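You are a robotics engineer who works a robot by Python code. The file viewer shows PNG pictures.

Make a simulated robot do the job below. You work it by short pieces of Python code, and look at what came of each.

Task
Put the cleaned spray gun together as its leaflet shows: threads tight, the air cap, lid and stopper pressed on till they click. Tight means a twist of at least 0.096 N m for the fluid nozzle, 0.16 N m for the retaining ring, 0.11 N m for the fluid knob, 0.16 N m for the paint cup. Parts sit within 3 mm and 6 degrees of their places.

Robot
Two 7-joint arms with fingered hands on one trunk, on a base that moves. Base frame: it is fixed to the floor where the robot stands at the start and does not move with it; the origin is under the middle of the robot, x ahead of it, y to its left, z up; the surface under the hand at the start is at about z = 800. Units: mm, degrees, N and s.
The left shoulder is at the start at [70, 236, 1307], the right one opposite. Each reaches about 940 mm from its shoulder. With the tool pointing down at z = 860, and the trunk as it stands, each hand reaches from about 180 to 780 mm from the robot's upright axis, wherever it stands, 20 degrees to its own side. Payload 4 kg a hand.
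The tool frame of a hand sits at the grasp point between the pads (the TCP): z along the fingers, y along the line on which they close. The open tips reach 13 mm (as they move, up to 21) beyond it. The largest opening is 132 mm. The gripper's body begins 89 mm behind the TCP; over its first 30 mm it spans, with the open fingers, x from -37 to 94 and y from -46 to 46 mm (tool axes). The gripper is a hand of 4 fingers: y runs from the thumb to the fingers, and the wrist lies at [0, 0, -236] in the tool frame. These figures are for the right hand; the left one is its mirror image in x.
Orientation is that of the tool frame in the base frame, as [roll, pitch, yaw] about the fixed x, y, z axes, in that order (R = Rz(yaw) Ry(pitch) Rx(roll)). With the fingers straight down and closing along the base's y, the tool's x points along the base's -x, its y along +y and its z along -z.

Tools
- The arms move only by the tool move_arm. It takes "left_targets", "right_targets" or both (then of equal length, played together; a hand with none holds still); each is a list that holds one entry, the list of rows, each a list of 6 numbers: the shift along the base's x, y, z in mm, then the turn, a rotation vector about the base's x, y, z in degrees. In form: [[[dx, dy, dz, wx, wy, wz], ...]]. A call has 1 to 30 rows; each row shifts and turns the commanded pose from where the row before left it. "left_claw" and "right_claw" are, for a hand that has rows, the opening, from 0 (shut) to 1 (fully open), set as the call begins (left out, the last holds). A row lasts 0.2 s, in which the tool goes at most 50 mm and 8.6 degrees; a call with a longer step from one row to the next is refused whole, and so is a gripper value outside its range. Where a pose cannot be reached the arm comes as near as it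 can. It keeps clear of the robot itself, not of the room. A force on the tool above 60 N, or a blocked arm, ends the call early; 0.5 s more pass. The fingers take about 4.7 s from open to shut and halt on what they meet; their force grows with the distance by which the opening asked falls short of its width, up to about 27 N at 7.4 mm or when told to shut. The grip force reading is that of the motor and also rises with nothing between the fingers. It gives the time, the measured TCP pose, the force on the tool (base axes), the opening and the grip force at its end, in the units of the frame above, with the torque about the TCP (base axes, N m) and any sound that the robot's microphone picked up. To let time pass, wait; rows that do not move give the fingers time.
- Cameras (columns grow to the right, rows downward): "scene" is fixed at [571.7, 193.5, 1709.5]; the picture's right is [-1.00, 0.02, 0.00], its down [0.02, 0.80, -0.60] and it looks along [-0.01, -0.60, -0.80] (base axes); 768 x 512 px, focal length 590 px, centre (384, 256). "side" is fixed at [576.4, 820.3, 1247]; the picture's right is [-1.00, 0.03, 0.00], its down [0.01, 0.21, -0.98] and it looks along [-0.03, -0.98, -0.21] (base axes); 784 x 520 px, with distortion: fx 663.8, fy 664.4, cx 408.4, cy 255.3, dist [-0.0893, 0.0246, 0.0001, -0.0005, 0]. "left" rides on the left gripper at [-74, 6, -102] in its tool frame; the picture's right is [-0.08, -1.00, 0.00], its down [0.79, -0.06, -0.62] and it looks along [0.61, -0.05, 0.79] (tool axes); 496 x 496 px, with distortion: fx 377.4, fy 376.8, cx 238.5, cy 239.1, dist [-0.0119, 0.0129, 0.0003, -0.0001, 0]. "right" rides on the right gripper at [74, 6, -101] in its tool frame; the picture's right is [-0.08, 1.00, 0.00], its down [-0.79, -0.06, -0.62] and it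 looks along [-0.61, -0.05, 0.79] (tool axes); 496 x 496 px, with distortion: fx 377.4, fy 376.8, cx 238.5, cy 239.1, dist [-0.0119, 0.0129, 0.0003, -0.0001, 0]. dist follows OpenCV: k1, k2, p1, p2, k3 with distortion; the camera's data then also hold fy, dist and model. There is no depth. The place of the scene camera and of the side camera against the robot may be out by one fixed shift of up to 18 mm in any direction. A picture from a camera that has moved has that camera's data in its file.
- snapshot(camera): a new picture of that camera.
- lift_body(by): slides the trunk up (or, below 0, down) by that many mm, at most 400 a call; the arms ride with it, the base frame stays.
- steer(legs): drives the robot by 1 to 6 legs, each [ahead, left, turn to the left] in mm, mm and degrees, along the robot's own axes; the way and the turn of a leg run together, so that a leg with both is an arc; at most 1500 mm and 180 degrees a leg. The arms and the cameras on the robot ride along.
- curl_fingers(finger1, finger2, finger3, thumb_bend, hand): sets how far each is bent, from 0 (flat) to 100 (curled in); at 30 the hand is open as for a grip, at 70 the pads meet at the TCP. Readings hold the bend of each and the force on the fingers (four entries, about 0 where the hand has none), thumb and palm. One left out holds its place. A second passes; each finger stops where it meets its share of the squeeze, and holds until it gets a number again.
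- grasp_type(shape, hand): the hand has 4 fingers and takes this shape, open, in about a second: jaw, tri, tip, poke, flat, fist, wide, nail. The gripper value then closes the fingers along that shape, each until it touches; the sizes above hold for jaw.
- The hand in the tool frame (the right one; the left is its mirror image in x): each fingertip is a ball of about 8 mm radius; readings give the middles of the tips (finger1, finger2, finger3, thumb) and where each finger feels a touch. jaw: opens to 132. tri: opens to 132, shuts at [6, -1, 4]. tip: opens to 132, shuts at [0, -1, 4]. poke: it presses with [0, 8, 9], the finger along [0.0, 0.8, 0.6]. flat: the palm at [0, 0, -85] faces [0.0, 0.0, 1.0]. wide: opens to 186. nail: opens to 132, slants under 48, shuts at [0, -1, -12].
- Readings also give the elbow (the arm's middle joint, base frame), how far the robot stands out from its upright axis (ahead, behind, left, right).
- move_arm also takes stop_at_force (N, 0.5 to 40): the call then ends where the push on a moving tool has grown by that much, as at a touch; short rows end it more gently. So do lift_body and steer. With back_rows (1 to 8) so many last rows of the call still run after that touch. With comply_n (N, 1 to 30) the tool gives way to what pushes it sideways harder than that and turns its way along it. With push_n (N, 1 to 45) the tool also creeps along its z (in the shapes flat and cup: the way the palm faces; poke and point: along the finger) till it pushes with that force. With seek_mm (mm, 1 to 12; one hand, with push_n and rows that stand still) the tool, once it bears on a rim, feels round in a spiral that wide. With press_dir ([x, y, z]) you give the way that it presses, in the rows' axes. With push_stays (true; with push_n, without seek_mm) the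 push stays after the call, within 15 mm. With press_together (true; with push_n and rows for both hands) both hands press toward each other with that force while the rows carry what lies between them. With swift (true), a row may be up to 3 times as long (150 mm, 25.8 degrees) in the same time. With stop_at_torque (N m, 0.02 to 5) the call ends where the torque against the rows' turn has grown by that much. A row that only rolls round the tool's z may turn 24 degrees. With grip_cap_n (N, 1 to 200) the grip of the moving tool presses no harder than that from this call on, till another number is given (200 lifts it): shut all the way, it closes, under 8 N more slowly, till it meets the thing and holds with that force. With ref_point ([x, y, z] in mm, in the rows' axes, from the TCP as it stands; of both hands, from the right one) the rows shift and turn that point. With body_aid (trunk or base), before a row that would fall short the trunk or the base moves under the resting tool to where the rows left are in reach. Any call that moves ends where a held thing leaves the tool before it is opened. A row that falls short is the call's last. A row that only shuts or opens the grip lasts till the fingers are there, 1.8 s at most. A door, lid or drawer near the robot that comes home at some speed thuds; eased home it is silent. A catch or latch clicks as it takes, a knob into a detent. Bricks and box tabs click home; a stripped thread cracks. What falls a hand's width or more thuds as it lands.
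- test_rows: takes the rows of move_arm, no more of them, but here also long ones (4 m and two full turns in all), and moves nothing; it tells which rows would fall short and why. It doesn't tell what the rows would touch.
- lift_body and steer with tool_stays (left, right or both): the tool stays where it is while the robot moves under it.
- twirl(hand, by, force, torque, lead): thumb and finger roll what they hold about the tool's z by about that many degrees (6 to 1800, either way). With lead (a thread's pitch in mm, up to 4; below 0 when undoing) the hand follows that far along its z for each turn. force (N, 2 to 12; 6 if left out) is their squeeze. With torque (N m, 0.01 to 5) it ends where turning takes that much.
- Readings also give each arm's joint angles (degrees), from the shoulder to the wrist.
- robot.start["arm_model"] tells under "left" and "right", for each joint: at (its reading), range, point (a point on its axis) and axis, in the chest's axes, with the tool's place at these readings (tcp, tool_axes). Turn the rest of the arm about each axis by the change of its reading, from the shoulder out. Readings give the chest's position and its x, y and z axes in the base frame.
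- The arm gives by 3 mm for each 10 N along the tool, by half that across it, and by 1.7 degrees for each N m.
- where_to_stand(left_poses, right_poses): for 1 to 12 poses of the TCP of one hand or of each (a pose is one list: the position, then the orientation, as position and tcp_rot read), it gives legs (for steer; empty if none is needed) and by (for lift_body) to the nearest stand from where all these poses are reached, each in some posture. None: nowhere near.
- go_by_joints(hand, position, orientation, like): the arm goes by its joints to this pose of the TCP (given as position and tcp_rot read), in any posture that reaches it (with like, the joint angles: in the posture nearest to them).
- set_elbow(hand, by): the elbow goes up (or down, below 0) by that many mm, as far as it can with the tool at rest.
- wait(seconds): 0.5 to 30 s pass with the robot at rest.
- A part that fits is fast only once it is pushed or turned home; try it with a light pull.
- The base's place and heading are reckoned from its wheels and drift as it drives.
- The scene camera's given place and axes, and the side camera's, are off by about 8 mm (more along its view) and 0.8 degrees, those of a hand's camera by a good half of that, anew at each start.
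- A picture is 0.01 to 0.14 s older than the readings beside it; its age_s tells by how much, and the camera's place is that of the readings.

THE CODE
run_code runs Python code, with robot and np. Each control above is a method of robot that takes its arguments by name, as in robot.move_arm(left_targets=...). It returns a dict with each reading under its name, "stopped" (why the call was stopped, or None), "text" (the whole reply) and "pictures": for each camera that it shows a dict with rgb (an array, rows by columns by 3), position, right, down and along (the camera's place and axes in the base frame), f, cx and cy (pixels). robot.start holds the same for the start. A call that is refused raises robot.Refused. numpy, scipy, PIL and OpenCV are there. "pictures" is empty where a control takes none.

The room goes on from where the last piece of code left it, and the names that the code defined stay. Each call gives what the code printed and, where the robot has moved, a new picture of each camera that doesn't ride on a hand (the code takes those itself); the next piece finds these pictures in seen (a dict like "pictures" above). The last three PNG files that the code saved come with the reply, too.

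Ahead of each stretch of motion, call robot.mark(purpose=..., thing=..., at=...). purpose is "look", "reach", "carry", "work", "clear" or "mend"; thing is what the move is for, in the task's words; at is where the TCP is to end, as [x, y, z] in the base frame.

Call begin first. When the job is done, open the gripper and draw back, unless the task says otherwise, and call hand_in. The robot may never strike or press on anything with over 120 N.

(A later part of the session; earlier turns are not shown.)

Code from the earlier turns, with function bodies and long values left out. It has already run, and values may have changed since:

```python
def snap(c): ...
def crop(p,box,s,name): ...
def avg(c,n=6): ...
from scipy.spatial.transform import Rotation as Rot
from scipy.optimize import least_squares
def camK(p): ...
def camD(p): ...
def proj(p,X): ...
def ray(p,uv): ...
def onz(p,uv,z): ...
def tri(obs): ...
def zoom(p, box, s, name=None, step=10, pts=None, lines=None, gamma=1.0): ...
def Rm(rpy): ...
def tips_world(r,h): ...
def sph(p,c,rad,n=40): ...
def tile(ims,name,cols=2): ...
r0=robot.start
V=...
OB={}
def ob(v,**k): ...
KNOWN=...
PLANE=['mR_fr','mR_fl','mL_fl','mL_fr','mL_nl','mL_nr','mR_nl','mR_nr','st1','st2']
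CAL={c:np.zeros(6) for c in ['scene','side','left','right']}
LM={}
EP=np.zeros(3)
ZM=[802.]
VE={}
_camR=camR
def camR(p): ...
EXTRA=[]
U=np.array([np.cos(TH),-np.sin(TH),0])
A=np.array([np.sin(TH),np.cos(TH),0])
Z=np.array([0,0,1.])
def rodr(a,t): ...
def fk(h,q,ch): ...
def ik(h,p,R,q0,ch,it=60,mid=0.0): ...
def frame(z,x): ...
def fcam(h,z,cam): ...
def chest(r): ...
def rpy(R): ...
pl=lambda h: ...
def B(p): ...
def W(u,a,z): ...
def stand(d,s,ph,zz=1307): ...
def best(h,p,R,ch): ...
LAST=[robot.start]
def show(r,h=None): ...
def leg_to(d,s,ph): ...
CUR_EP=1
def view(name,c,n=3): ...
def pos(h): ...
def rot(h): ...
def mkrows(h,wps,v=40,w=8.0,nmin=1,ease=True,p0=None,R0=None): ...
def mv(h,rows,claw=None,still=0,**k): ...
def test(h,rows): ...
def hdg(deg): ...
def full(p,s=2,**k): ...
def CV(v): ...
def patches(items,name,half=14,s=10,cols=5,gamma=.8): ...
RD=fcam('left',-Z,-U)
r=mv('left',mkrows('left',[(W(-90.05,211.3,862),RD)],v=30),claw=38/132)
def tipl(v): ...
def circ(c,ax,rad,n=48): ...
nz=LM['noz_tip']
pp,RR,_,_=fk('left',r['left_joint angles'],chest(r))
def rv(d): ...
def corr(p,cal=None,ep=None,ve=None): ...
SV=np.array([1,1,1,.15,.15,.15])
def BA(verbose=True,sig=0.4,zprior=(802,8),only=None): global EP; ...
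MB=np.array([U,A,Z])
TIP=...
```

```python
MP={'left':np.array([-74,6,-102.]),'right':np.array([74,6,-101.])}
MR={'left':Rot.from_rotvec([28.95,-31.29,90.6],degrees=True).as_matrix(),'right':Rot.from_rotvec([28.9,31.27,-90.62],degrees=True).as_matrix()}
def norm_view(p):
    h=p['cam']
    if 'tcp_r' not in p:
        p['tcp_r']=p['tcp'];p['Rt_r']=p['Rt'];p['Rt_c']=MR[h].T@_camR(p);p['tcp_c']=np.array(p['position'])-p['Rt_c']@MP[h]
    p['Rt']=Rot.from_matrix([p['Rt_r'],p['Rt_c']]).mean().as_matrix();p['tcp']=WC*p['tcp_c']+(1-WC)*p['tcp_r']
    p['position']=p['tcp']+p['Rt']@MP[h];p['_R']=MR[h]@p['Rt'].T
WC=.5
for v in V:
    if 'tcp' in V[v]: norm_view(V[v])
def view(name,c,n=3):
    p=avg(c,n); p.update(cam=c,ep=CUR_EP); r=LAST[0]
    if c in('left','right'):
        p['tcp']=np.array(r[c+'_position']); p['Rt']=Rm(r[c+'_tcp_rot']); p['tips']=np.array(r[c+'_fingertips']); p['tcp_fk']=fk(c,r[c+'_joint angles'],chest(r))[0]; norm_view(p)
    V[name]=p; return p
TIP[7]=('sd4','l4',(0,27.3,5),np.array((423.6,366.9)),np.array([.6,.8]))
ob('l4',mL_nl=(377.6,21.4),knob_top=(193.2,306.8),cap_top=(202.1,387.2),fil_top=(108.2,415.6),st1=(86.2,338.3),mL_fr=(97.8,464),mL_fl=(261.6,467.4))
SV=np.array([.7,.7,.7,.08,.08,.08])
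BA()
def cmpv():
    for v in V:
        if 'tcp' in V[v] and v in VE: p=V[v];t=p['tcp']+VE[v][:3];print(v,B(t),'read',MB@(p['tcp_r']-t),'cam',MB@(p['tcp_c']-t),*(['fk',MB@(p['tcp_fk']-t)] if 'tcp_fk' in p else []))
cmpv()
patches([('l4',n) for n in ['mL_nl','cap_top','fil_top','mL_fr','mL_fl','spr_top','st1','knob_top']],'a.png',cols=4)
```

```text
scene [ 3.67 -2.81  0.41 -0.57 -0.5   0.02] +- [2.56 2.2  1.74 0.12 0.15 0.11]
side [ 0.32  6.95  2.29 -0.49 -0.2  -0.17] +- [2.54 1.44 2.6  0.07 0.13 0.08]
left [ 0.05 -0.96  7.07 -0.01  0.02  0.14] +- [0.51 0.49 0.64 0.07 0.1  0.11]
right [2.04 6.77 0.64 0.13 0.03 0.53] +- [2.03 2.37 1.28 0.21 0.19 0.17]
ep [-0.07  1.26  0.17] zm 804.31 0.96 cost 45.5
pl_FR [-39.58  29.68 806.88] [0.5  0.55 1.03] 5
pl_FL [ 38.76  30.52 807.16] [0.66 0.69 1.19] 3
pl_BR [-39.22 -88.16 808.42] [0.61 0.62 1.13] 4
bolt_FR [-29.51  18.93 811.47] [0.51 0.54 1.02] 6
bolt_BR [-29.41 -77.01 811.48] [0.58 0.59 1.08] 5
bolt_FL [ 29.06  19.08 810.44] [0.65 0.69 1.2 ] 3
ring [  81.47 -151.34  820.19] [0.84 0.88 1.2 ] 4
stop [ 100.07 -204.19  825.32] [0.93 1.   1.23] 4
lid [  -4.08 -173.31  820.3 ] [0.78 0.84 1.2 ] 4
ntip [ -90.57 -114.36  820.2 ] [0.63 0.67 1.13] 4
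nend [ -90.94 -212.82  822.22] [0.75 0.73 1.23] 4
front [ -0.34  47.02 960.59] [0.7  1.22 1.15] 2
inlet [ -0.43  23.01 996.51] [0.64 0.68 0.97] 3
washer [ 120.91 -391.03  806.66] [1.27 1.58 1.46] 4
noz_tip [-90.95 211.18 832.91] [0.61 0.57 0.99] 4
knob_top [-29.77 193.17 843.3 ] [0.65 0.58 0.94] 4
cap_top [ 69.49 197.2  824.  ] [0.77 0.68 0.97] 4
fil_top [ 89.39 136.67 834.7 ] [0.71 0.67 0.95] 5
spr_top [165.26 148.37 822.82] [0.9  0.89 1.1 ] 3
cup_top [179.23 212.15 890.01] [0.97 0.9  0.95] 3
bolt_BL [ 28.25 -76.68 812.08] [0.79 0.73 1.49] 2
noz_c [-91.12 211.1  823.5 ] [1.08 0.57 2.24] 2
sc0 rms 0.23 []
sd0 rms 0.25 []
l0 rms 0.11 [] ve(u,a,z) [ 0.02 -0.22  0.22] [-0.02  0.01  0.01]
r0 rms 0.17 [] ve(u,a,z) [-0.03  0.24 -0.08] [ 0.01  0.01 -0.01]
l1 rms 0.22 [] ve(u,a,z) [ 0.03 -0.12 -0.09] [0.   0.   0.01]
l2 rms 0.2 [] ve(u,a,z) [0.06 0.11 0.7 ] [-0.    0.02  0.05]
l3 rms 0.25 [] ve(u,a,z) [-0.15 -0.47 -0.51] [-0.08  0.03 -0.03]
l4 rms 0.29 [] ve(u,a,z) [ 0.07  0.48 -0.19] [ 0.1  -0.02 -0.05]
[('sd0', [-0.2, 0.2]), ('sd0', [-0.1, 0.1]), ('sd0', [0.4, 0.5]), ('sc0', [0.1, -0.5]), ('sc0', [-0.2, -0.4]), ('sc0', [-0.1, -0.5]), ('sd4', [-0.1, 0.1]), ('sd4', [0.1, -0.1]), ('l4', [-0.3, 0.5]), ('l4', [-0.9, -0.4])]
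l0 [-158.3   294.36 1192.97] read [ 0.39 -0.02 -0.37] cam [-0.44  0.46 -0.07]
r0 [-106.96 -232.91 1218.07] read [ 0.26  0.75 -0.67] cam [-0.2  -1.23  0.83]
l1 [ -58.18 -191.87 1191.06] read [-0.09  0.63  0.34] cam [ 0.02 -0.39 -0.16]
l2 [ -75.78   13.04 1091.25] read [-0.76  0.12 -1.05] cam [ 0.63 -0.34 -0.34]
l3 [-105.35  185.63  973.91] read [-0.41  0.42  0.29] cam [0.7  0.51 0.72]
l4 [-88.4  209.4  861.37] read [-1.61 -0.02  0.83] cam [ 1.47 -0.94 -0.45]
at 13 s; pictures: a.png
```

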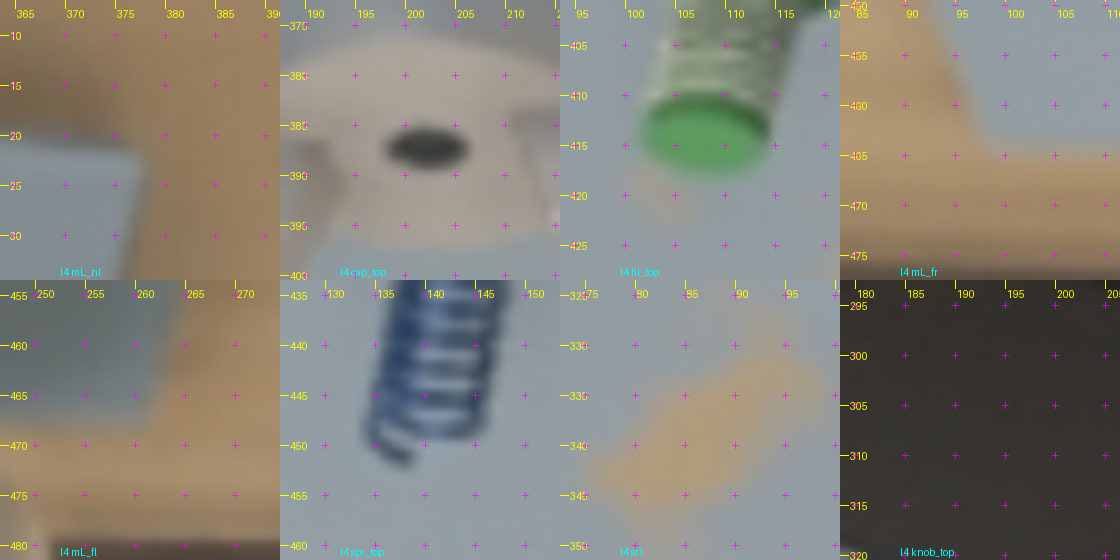

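```python
CUR={}
def locate(v,sig=.4,**pts):
    if pts: ob(v,**pts)
    ns=[n for n in OB if v in OB[n] and n in LM]
    if ns:
        X=np.array([LM[n] for n in ns]);uv=np.array([OB[n][v] for n in ns])
        f=lambda e:np.r_[(proj(corr(V[v],ve=e),X)-uv).ravel()/sig,e/SV]
        s=least_squares(f,np.zeros(6),loss='soft_l1',f_scale=2);VE[v]=s.x
        print('res',dict(zip(ns,(s.fun[:-6]*sig).reshape(-1,2).round(1).tolist())),'ve',MB@s.x[:3],MB@s.x[3:])
    c=CV(v);CUR[V[v]['cam']]=(c['tcp'],c['Rt']);print(v,'tcp',B(c['tcp']),'x',(MB@c['Rt'][:,0]).round(3).tolist(),'z',(MB@c['Rt'][:,2]).round(3).tolist());return c
def look(v,h): view(v,h); return locate(v)
def go(h,wps,claw=None,still=0,v=40,w=8.0,nmin=1,ease=True,**k):
    p0,R0=CUR.pop(h,(None,None))
    return mv(h,mkrows(h,wps,v,w,nmin,ease,p0,R0),claw,still,**k)
def T2W(v,t): c=CV(v); return c['tcp']+np.array(t,float)@c['Rt'].T
def W2T(v,X): c=CV(v); return (np.array(X)-c['tcp'])@c['Rt']
def cyl(v,c,ax,prof): return [proj(CV(v),circ(np.array(c)+np.array(ax)*s,ax,r_)) for s,r_ in prof]
locate('l4')
r=go('left',[(W(-90.95,211.15,824.2),RD)],claw=32/132,v=15)
look('l5','left');view('sd5','side')
nz=LM['noz_tip'];NOZ=[(0,1.6),(9,6),(9,10.5),(20,10.5)]
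zoom(V['l5'],(140,130,360,310),6,'a.png',lines=cyl('l5',nz,-Z,NOZ),gamma=.6)
zoom(V['sd5'],(390,360,455,425),12,'b.png',gamma=.7)
```

```text
res {'mL_fl': [-0.3, 0.4], 'mL_fr': [0.2, 0.3], 'mL_nl': [0.3, 0.0], 'noz_tip': [-0.1, 0.1], 'knob_top': [-0.3, 0.0], 'cap_top': [0.1, -0.1], 'fil_top': [-0.4, -0.4], 'st1': [0.8, -0.1], 'noz_c': [-0.0, -0.0]} ve [ 0.07  0.48 -0.19] [ 0.1  -0.02 -0.05]
l4 tcp [-88.4  209.4  861.37] x [1.0, -0.003, 0.001] z [0.001, 0.001, -1.0]
t 13.9 stopped: None
  * left joints allow a turn about the tool's z of : [240.0, -100.0]
  left pos [533.7, -106.8, 825.7] B [-91.15 208.94 825.7 ] rot [-179.8, 0.0, -12.1] F [0.5, -1.1, 0.5] T [0.0, -0.02, 0.0] w 31.6 ff 0.0 [0.1, 0.0, 0.0, 0.0, 0.0, 0.0] q [87.0, 74.2, -124.7, 126.1, -58.7, -22.1, 65.9]
l5 tcp [-90.58 209.21 825.21] x [1.0, -0.004, 0.001] z [0.001, -0.0, -1.0]
at 14 s; pictures: scene, side, a.png, b.png
```

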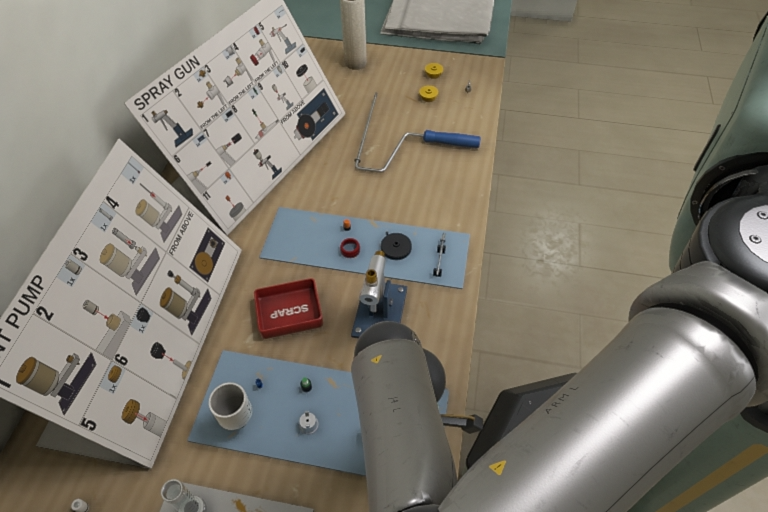

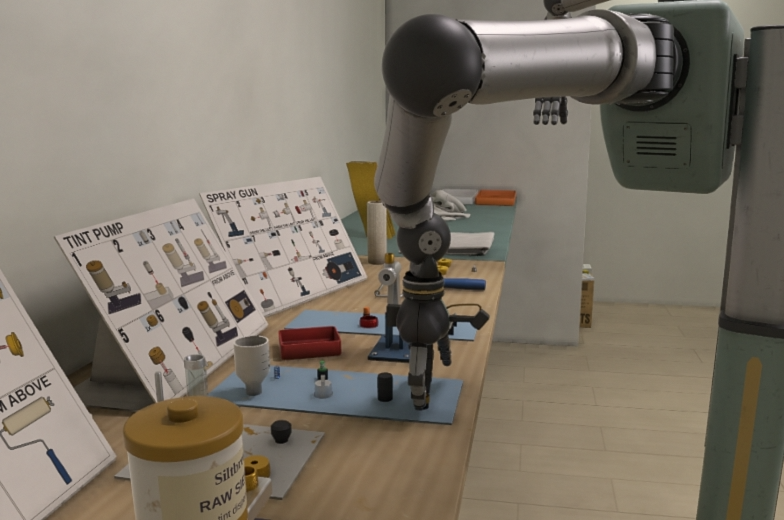

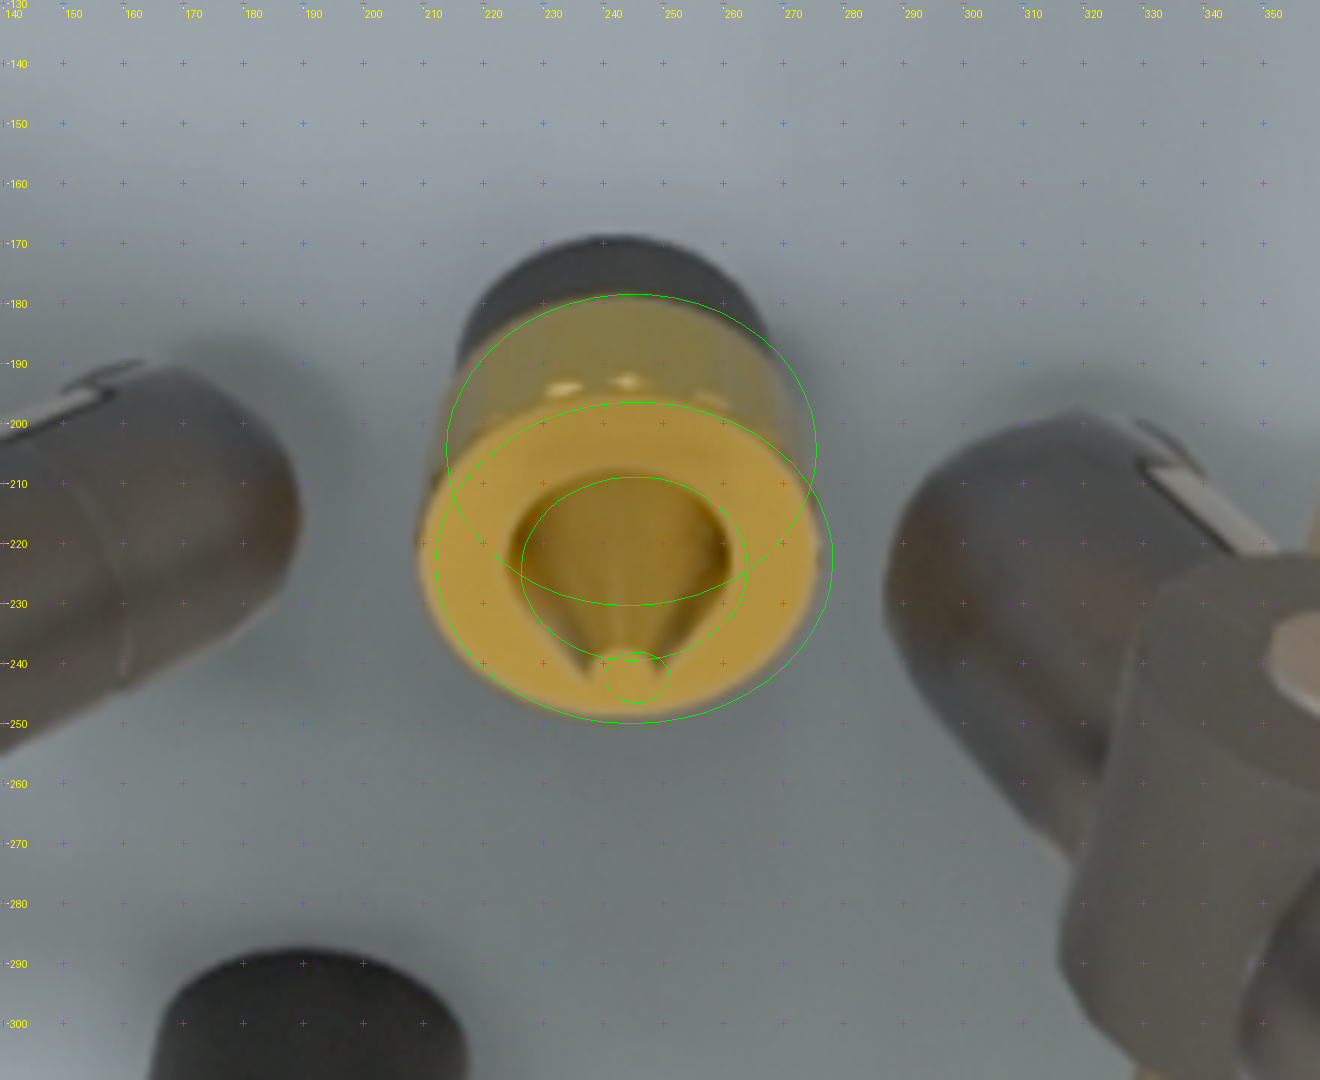

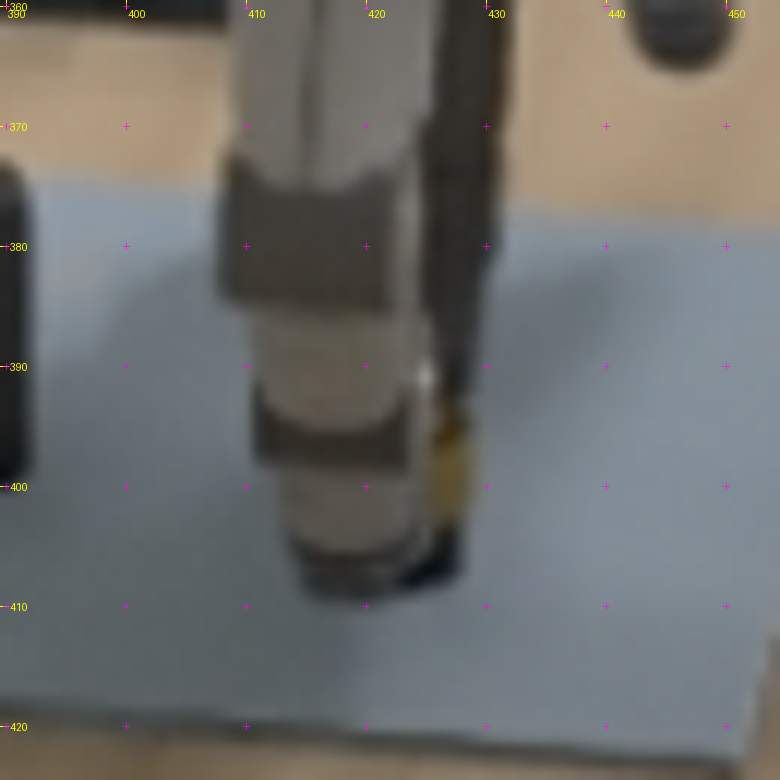

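```python
LM['noz_c']=nz-9*Z
locate('l5',noz_c=(242.5,221.8))
CUR.pop('left')
r=mv('left',[list(A*1.4-Z*.5)+[0,0,0]],claw=0,still=5,grip_cap_n=14)
print(r['text'])
look('l6','left')
zoom(V['l6'],(140,130,360,310),6,'a.png',lines=cyl('l6',nz,-Z,NOZ),gamma=.6)
```

```text
res {'noz_c': [0.1, 0.1]} ve [0.7 0.9 0.5] [ 0. -0. -0.]
l5 tcp [-89.88 210.11 825.71] x [1.0, -0.004, 0.001] z [0.001, -0.0, -1.0]
t 15.6 stopped: None
  * left_mean force : [-0.01, -0.98, 0.09]
  * left_touch : [None, [-0.7, 10.3, 5.2], None, [-1.2, -10.6, 3.4]]
  * right_mean force : [-0.02, 0.23, 0.06]
  * left joints allow a turn about the tool's z of : [240.0, -100.0]
  left pos [535.4, -104.8, 824.1] B [-89.89 211.24 824.1 ] rot [-179.8, 0.0, -12.0] F [0.3, -1.9, -0.3] T [-0.03, 0.0, 0.01] w 17.3 ff 13.8 [0.0, 13.1, 0.1, 0.1, 11.5, 0.0] q [86.8, 74.5, -124.7, 126.0, -58.4, -22.1, 65.4]
t: 15.6
left_position: [535.4, -104.8, 824.1]
left_tcp_rot: [-179.8, 0.0, -12.0]
left_contact_force: [0.3, -1.9, -0.3]
left_mean force: [-0.01, -0.98, 0.09]
left_ft_torque: [-0.03, 0.0, 0.01]
left_gripper_width: 17.3
left_finger_force: 13.8
left_shape: tip
left_bend: [13.0, 66.0, 12.0, 64.0]
left_finger forces: [0.0, 13.1, 0.1, 0.1, 11.5, 0.0]
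left_fingertips: [[-22.5, 90.8, -2.5], [-0.2, 15.0, 5.8], [23.4, 92.7, -3.2], [0.3, -19.1, 3.5]]
left_touch: [-, [-0.7, 10.3, 5.2], -, [-1.2, -10.6, 3.4]]
left_joint angles: [86.8, 74.5, -124.7, 126.0, -58.4, -22.1, 65.4]
left_elbow: [530.8, 138.4, 1285.0]
right_position: [156.7, -919.5, 1218.6]
right_tcp_rot: [179.8, -0.1, 148.1]
right_contact_force: [-0.4, 0.0, -0.2]
right_mean force: [-0.02, 0.23, 0.06]
right_ft_torque: [0.01, -0.02, -0.02]
right_gripper_width: 131.8
right_finger_force: 0.1
right_shape: jaw
right_bend: [30.0, 30.0, 30.0, 30.0]
right_finger forces: [0.0, 0.0, 0.0, 0.0, 0.0, 0.0]
right_fingertips: [[23.3, 74.1, 5.1], [-0.1, 74.0, 5.0], [-23.2, 74.0, 4.8], [-0.9, -75.0, 3.9]]
right_joint angles: [-6.5, 139.6, -5.9, 97.5, -66.2, 46.7, 18.2]
right_elbow: [-57.0, -701.3, 1563.2]
left joints allow a turn about the tool's z of: [240.0, -100.0]
trunk travel left (down, up): [-786.0, 154.0]
robot x, y, heading: [76.3, -236.8, -32.0]
stands out: [477.0, 288.0, 640.0, 623.0]
chest position: [80.7, -240.2, 1306.4]
chest axes: [[0.849, -0.5284, -0.0024], [0.5285, 0.849, 0.0002], [0.002, -0.0014, 1.0]]
l6 tcp [-90.05 211.58 824.05] x [1.0, -0.003, 0.001] z [0.001, 0.0, -1.0]
at 16 s; pictures: scene, side, a.png
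```

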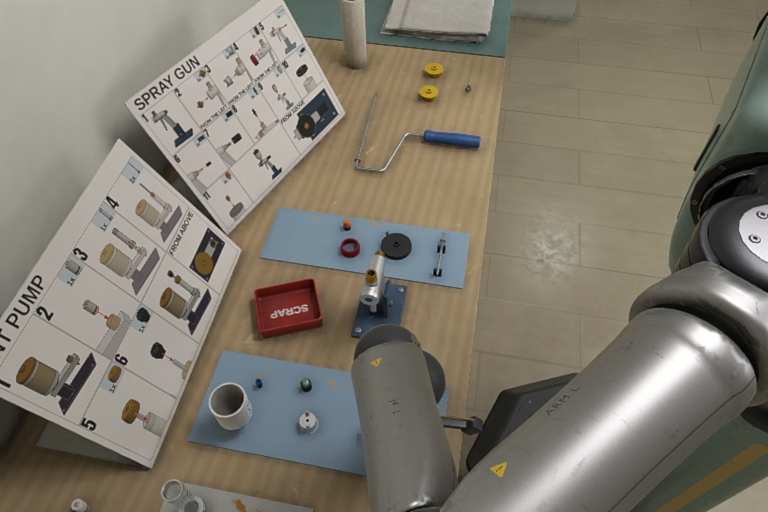

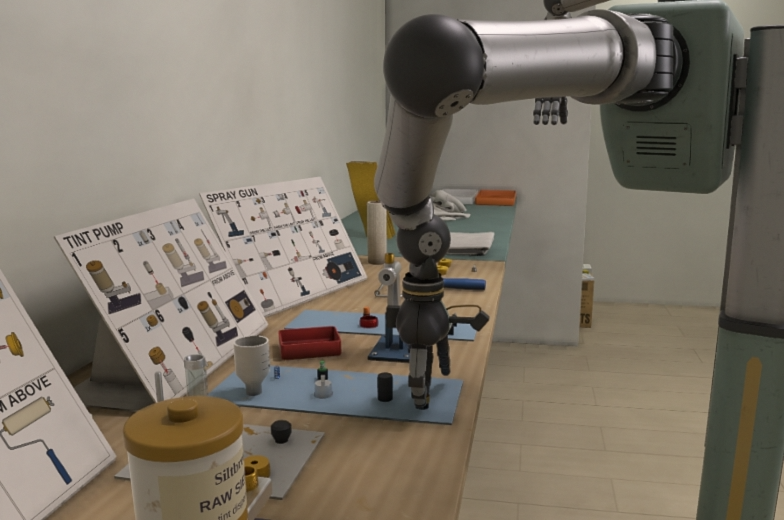

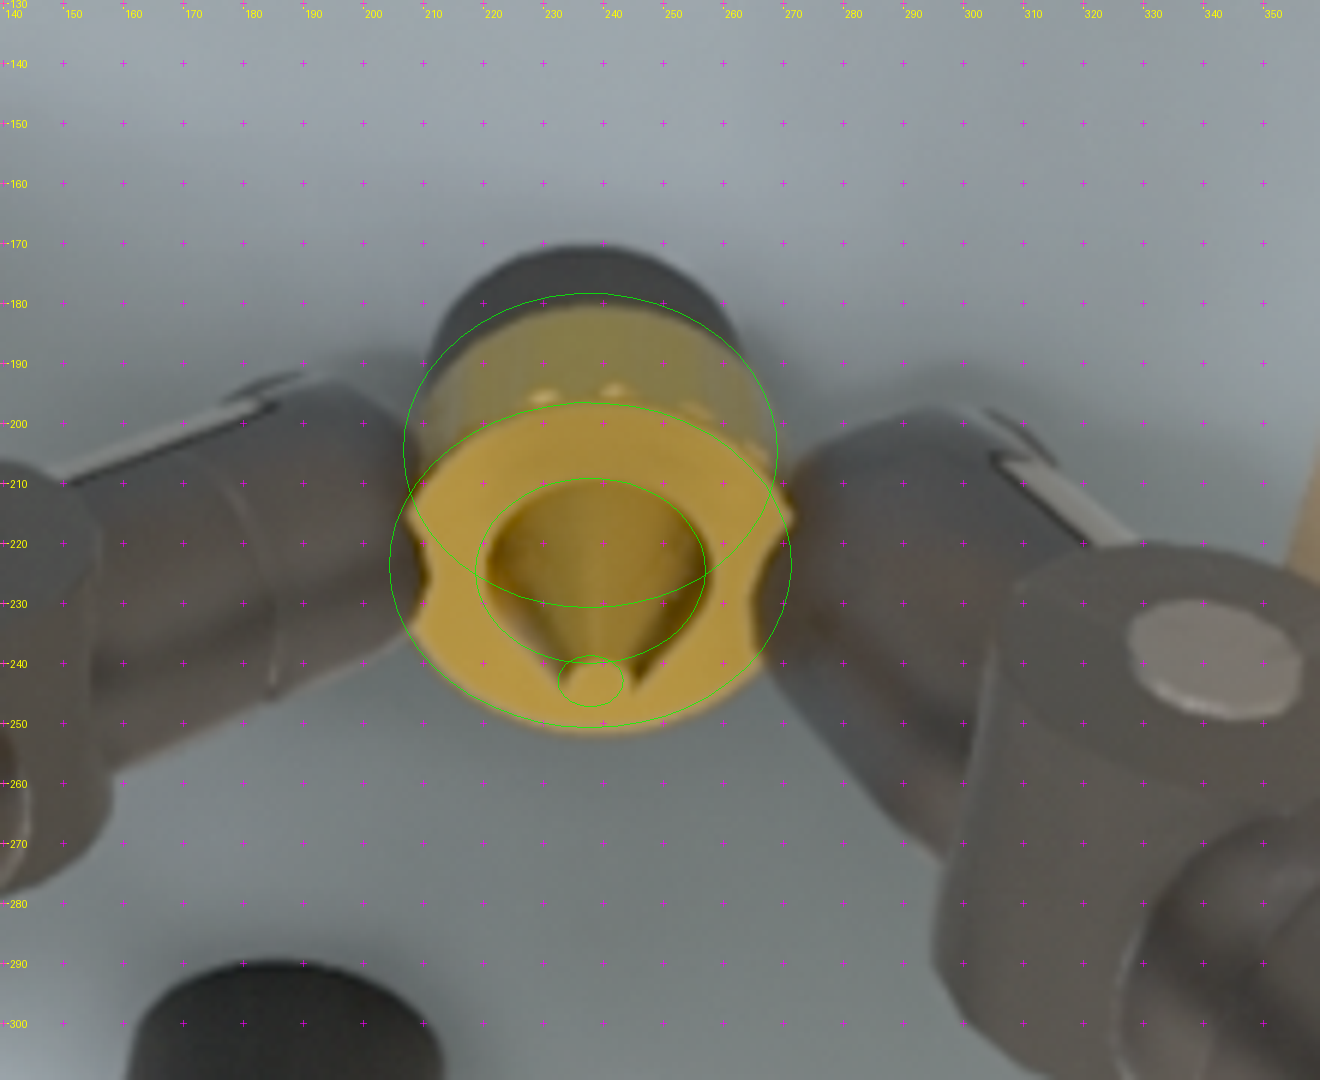

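```python
def show(r,h=None):
    LAST[0]=r
    print('t',r['t'],'stopped:',r['stopped'])
    known=set(robot.start.keys()); o={'left':'right','right':'left'}.get(h,'zzz')
    for k in r:
        if k not in known and not k.startswith(o): print('  *',k,':',r[k])
    for hh in ([h] if h else ['left','right']):
        print(' ',hh,'B',B(r[hh+'_position']),'rot',r[hh+'_tcp_rot'],'F(uaz)',MB@r[hh+'_contact_force'],'T(uaz)',MB@r[hh+'_ft_torque'],'w',r[hh+'_gripper_width'],'ff',r[hh+'_finger_force'],r[hh+'_finger forces'],'q',r[hh+'_joint angles'])
        if hh+'_mean force' in r: print('   meanF(uaz)',MB@r[hh+'_mean force'])
    ex=[l for l in r['text'].split('\n') if l.split(':')[0] not in r]
    if ex: print('  TEXT',ex)
    return r
def mark(p,t,at): robot.mark(purpose=p,thing=t,at=[float(round(x,1)) for x in at])
FR=W(-.34,47,960.6)
mark('carry','fluid nozzle',FR+A*12)
CUR.clear()
r=mv('left',[[0,0,d,0,0,0] for d in (4,7,9,12,12)])
look('l7','left');view('sd7','side')
zoom(V['l7'],(140,130,360,310),6,'a.png',gamma=.6)
zoom(V['sd7'],(390,340,455,425),12,'b.png',gamma=.7)
RF=fcam('left',-A,-U)
test('left',mkrows('left',[(W(-70,185,925),fcam('left',-A*.5-Z*.866,-U)),(FR+A*55,RF)]))
```

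```text
t 17.0 stopped: None
  * left_touch : [None, [-0.4, 9.3, 5.4], None, [-1.3, -11.6, 4.6]]
  * left joints allow a turn about the tool's z of : [240.0, -100.0]
  left B [-92.77 214.22 869.7 ] rot [-179.9, -0.1, -12.0] F(uaz) [ 0.1   0.02 -0.6 ] T(uaz) [-0.02  0.03 -0.01] w 16.1 ff 6.2 [0.0, 5.3, 0.0, 0.1, 5.2, 0.0] q [92.0, 78.6, -120.8, 131.4, -67.3, -18.6, 68.8]
l7 tcp [-91.43 214.07 869.76] x [1.0, -0.002, 0.003] z [0.003, 0.0, -1.0]
13 rows: every row is in reach
left fingertips at the last pose, as now bent (base frame): [[579.0, -231.0, 1037.0], [601.0, -237.0, 974.0], [624.0, -240.0, 1036.0], [601.0, -235.0, 941.0]]
at 17 s; pictures: scene, side, a.png, b.png
```

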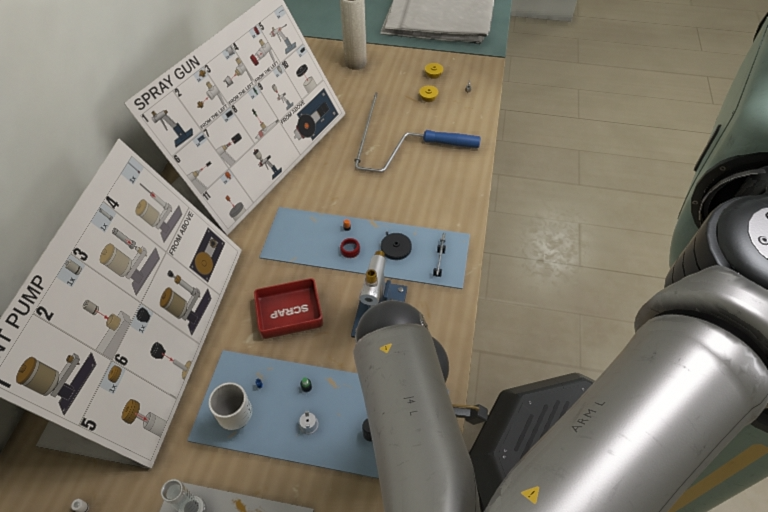

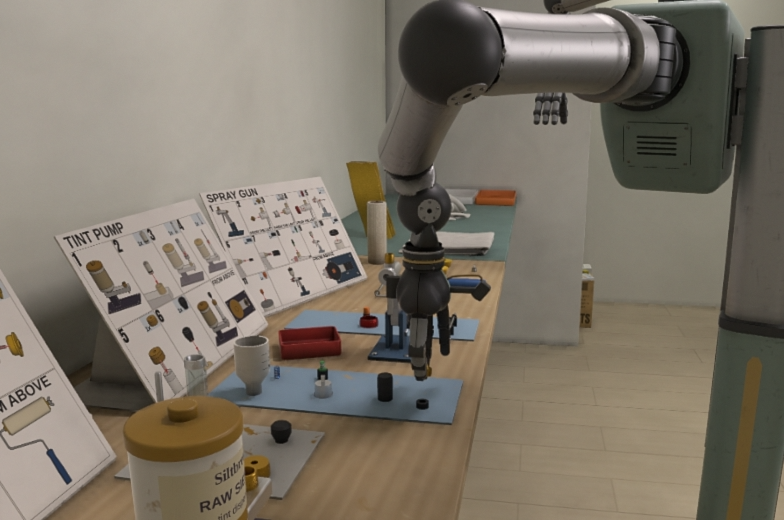

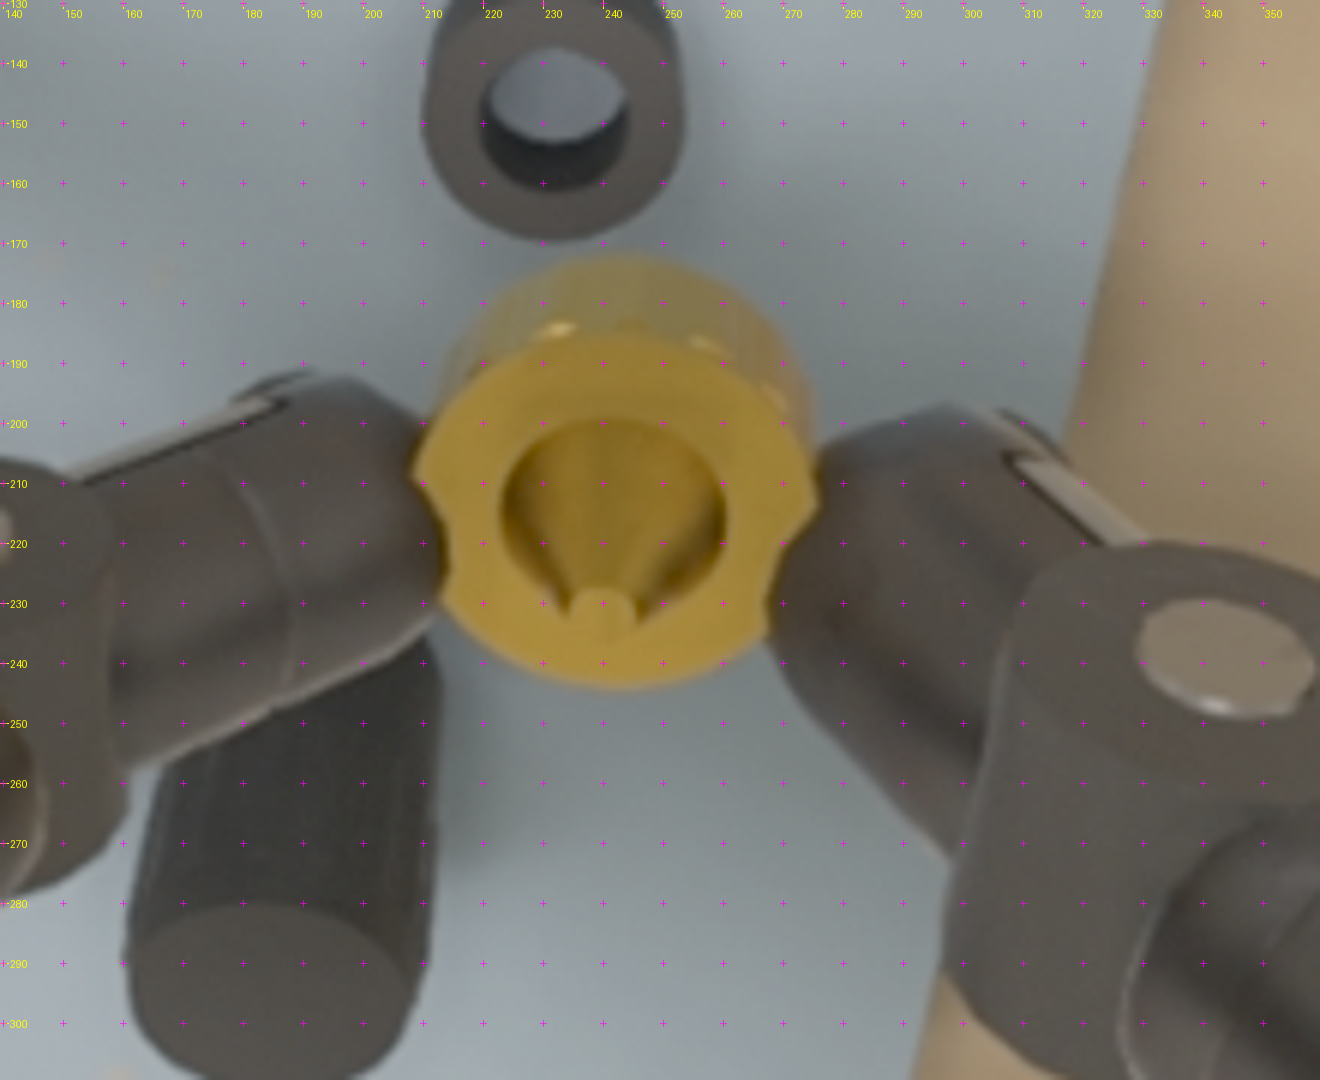

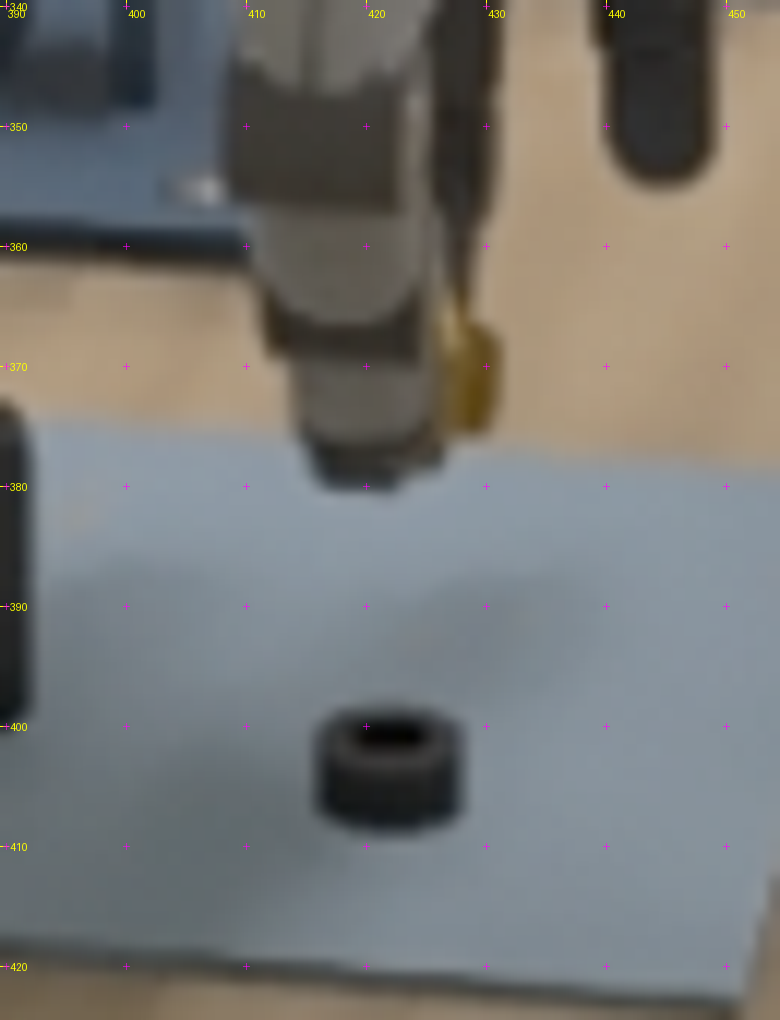

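```python
from scipy.ndimage import map_coordinates, gaussian_filter
def basis(ax):
    u=np.cross(ax,[.3,.5,.81]);u/=np.linalg.norm(u);return u,np.cross(ax,u)
def model_pts(cam,c,ax,els):
    # els: ('c',s,r,a0,a1) arc, angle 0 = side facing the camera ; ('s',s0,s1,r,side) silhouette
    d=cam['position']-c; e1=d-ax*(d@ax); D=np.linalg.norm(e1); e1=e1/D; e2=np.cross(ax,e1); P=[];Tn=[]
    for el in els:
        if el[0]=='c':
            _,s,r_,a0,a1=el; t=np.radians(np.linspace(a0,a1,max(3,int((a1-a0)/8))))
            P.append(c+ax*s+r_*(np.outer(np.cos(t),e1)+np.outer(np.sin(t),e2)));Tn.append(np.outer(-np.sin(t),e1)+np.outer(np.cos(t),e2))
        else:
            _,s0,s1,r_,sg=el; t=np.arccos(min(1,r_/D))*sg; ss=np.linspace(s0,s1,int(np.clip(abs(s1-s0)/1.2,3,25)))
            P.append(c+np.outer(ss,ax)+r_*(np.cos(t)*e1+np.sin(t)*e2));Tn.append(np.tile(ax,(len(ss),1)))
    P=np.vstack(P);Tn=np.vstack(Tn);uv=proj(cam,P);t=proj(cam,P+.05*Tn)-uv;t/=np.linalg.norm(t,axis=1)[:,None]+1e-12
    return uv,np.stack([-t[:,1],t[:,0]],1)
def edges(cam,uv,n,rng,thr=1.0):
    im=np.sqrt(cam['rgb']/255.)*255; ts=np.arange(-rng-.5,rng+.51,.25); Q=uv[:,None]+ts[None,:,None]*n[:,None]
    pr=np.stack([map_coordinates(gaussian_filter(im[...,k],.5),[Q[...,1],Q[...,0]],order=3,mode='nearest') for k in range(3)],-1)
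    g=np.linalg.norm(pr[:,4:]-pr[:,:-4],axis=-1); tt=ts[2:-2]; k=g.argmax(1); gm=g.max(1)
    ok=(k>0)&(k<len(tt)-1)&(gm>thr*3); return uv+tt[k][:,None]*n,ok
def fitcyl(vels,c,ax,sp=(3,3,3),st=8,rngs=(5,3,2,1.5),extra=None,se=1.0,quiet=False):
    # vels: {view: els or function(extra)->els}
    c=np.array(c,float);ax=np.array(ax,float)/np.linalg.norm(ax);b1,b2=basis(ax);ex0=np.array(extra if extra is not None else [],float);x=np.zeros(5+len(ex0));C={v:CV(v) for v in vels}
    def un(x): a=ax+np.radians(x[3])*b1+np.radians(x[4])*b2;return c+x[:3]@MB,a/np.linalg.norm(a),ex0+x[5:]
    def mp(v,x): cc,a,e=un(x);return model_pts(C[v],cc,a,vels[v](e) if callable(vels[v]) else vels[v])
    for rg in rngs:
        E={}
        for v in vels: uv,n=mp(v,x);q,ok=edges(C[v],uv,n,rg if 'tcp' in V[v] else min(rg,2));E[v]=(q,n,ok)
        f=lambda x:np.concatenate([(((mp(v,x)[0]-E[v][0])*E[v][1]).sum(1))[E[v][2]]/.4 for v in vels]+[x[:3]/np.array(sp),x[3:5]/st,x[5:]/se])
        s=least_squares(f,x,loss='cauchy',f_scale=max(1.2,rg*.6));x=s.x
    cc,a,e=un(x);sd_=np.sqrt(np.diag(np.linalg.pinv(s.jac.T@s.jac)))
    if not quiet: print('fit c',B(cc),'ax',(MB@a).round(3).tolist(),'extra',e,'sd',sd_,'med',round(np.median(np.abs(s.fun[:-len(x)]))*.4,2),'n',len(s.fun)-len(x))
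    return cc,a,e,{v:mp(v,x)[0] for v in vels}
def intool(v,c,a):
    t=W2T(v,c);at=a@CV(v)['Rt'];print('  in tool',t,'tilt x,y deg',np.degrees(np.arcsin(at[:2])));return t,at
r=show(robot.wait(seconds=1),'left');look('l8','left')
NE=[('c',0,10.5,-60,60),('c',0,10.5,135,225),('c',0,6,-100,100),('c',10.5,10.5,-50,50),('c',-9,1.7,-80,80)]
ims=[]
for v,t in (('l6',(-.9,0,0)),('l7',(-3.5,-1,.5)),('l8',(-3.5,-1,.5))):
    c,a,e,pp=fitcyl({v:NE},T2W(v,t),-Z);intool(v,c,a);ims.append(zoom(V[v],(190,160,290,260),6,pts=pp[v],gamma=.6))
tile(ims,'a.png',3)
```

```text
t 18.0 stopped: None
  * left_mean force : [0.32, -0.3, -0.22]
  * left_touch : [None, [-0.9, 10.0, 4.9], None, [-2.1, -10.5, 3.9]]
  left B [-92.41 213.47 869.8 ] rot [-179.8, 0.0, -12.0] F(uaz) [0.23 0.87 0.2 ] T(uaz) [ 0.    0.   -0.01] w 16.1 ff 6.4 [0.1, 5.3, 0.0, 0.1, 5.3, 0.1] q [91.9, 78.6, -120.8, 131.4, -67.3, -18.7, 68.8]
   meanF(uaz) [ 0.37 -0.23 -0.22]
l8 tcp [-91.63 213.19 869.39] x [1.0, -0.003, 0.001] z [0.001, -0.0, -1.0]
fit c [-90.88 211.63 824.23] ax [0.011, -0.002, -1.0] extra [] sd [0.18 0.04 0.26 0.28 0.35] med 0.26 n 83
  in tool [-0.83 -0.04 -0.19] tilt x,y deg [0.53 0.15]
fit c [-95.14 214.61 868.75] ax [0.069, 0.07, -0.995] extra [] sd [0.25 0.05 0.35 0.34 0.36] med 0.28 n 80
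  in tool [-3.71 -0.53  1.  ] tilt x,y deg [ 3.77 -4.03]
fit c [-95.28 213.71 868.32] ax [0.068, 0.068, -0.995] extra [] sd [0.27 0.05 0.37 0.3  0.35] med 0.24 n 81
  in tool [-3.65 -0.52  1.06] tilt x,y deg [ 3.78 -3.93]
at 18 s; pictures: scene, side, a.png
```

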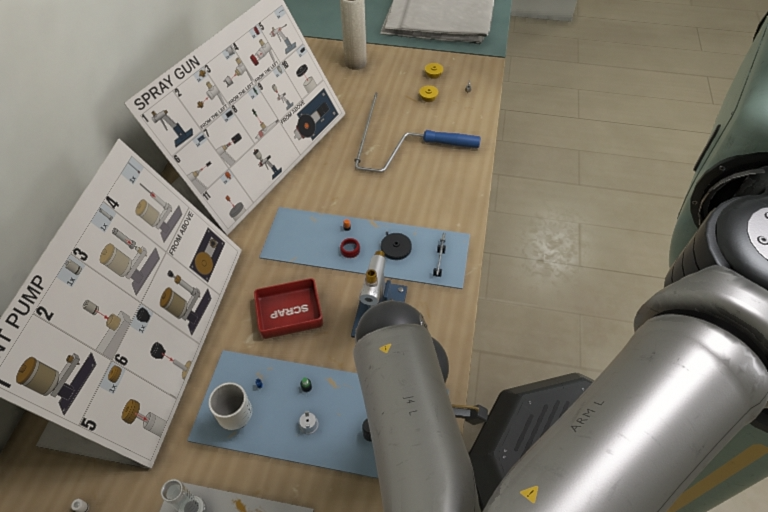

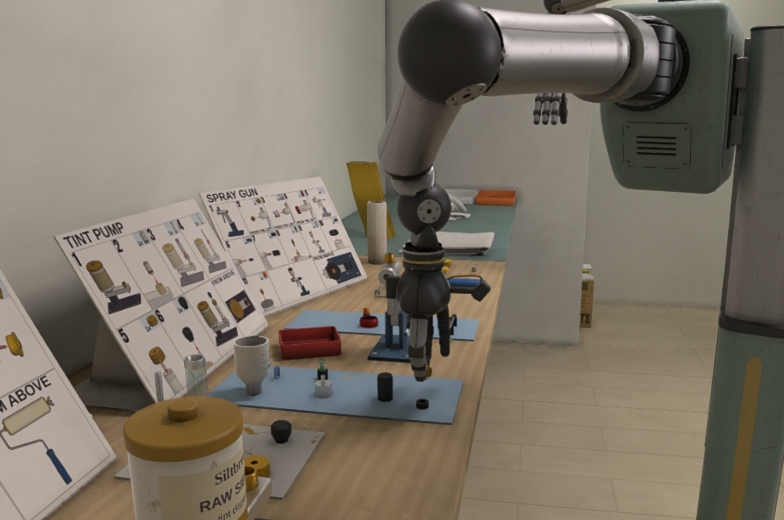

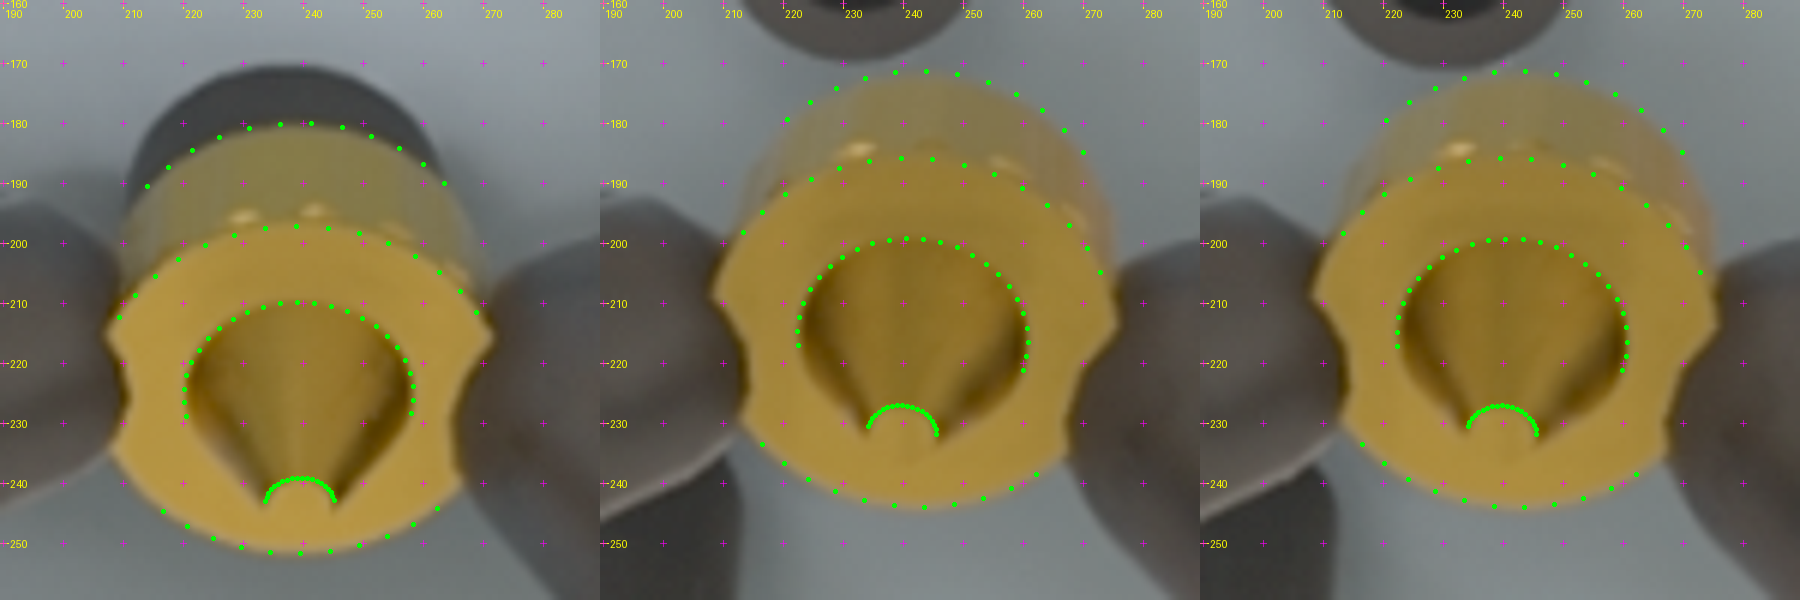

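```python
def align(a,b):
    v=np.cross(a,b);s=np.linalg.norm(v); return np.eye(3) if s<1e-9 else rodr(v/s,np.arctan2(s,a@b))
def pose_for(held,P,ax,R0):
    t,a=held;R=align(R0@a,ax)@R0; return P-R@t,R
def tv(x,y): x,y=np.sin(np.radians([x,y]));return np.array([x,y,np.sqrt(1-x*x-y*y)])
held=(np.array([-3.65,-.5,1.05]),tv(3.3,-4))
r=go('left',[(W(-65,185,925),fcam('left',-A*.5-Z*.866,-U)),pose_for(held,FR+A*45,-A,RF)],w=7.5)
look('l9','left');view('sc9','scene');view('sd9','side')
full(V['l9'],2.5,name='a.png',pts=proj(CV('l9'),[LM[n] for n in LM]),lines=cyl('l9',FR,-A,[(0,14),(0,5.5),(12,14)]),gamma=.7)
zoom(V['sc9'],(320,240,420,360),9,'b.png',gamma=.7)
```

```text
t 21.4 stopped: None
  * left_touch : [None, [-0.8, 9.2, 4.9], None, [-1.0, -11.2, 4.2]]
  * left joints allow a turn about the tool's z of : [260.0, -170.0]
  left B [  3.71  93.35 958.1 ] rot [86.0, 0.2, -15.0] F(uaz) [-0.82  0.03 -0.6 ] T(uaz) [-0.01  0.02  0.  ] w 15.6 ff 5.9 [0.0, 5.3, 0.0, 0.1, 5.5, 0.0] q [47.9, 70.2, -110.6, 84.5, 54.8, 60.8, 80.2]
l9 tcp [ -4.71 203.41 954.55] x [0.979, 0.206, -0.002] z [0.001, 0.001, 1.0]
at 21 s; pictures: scene, side, a.png, b.png
```

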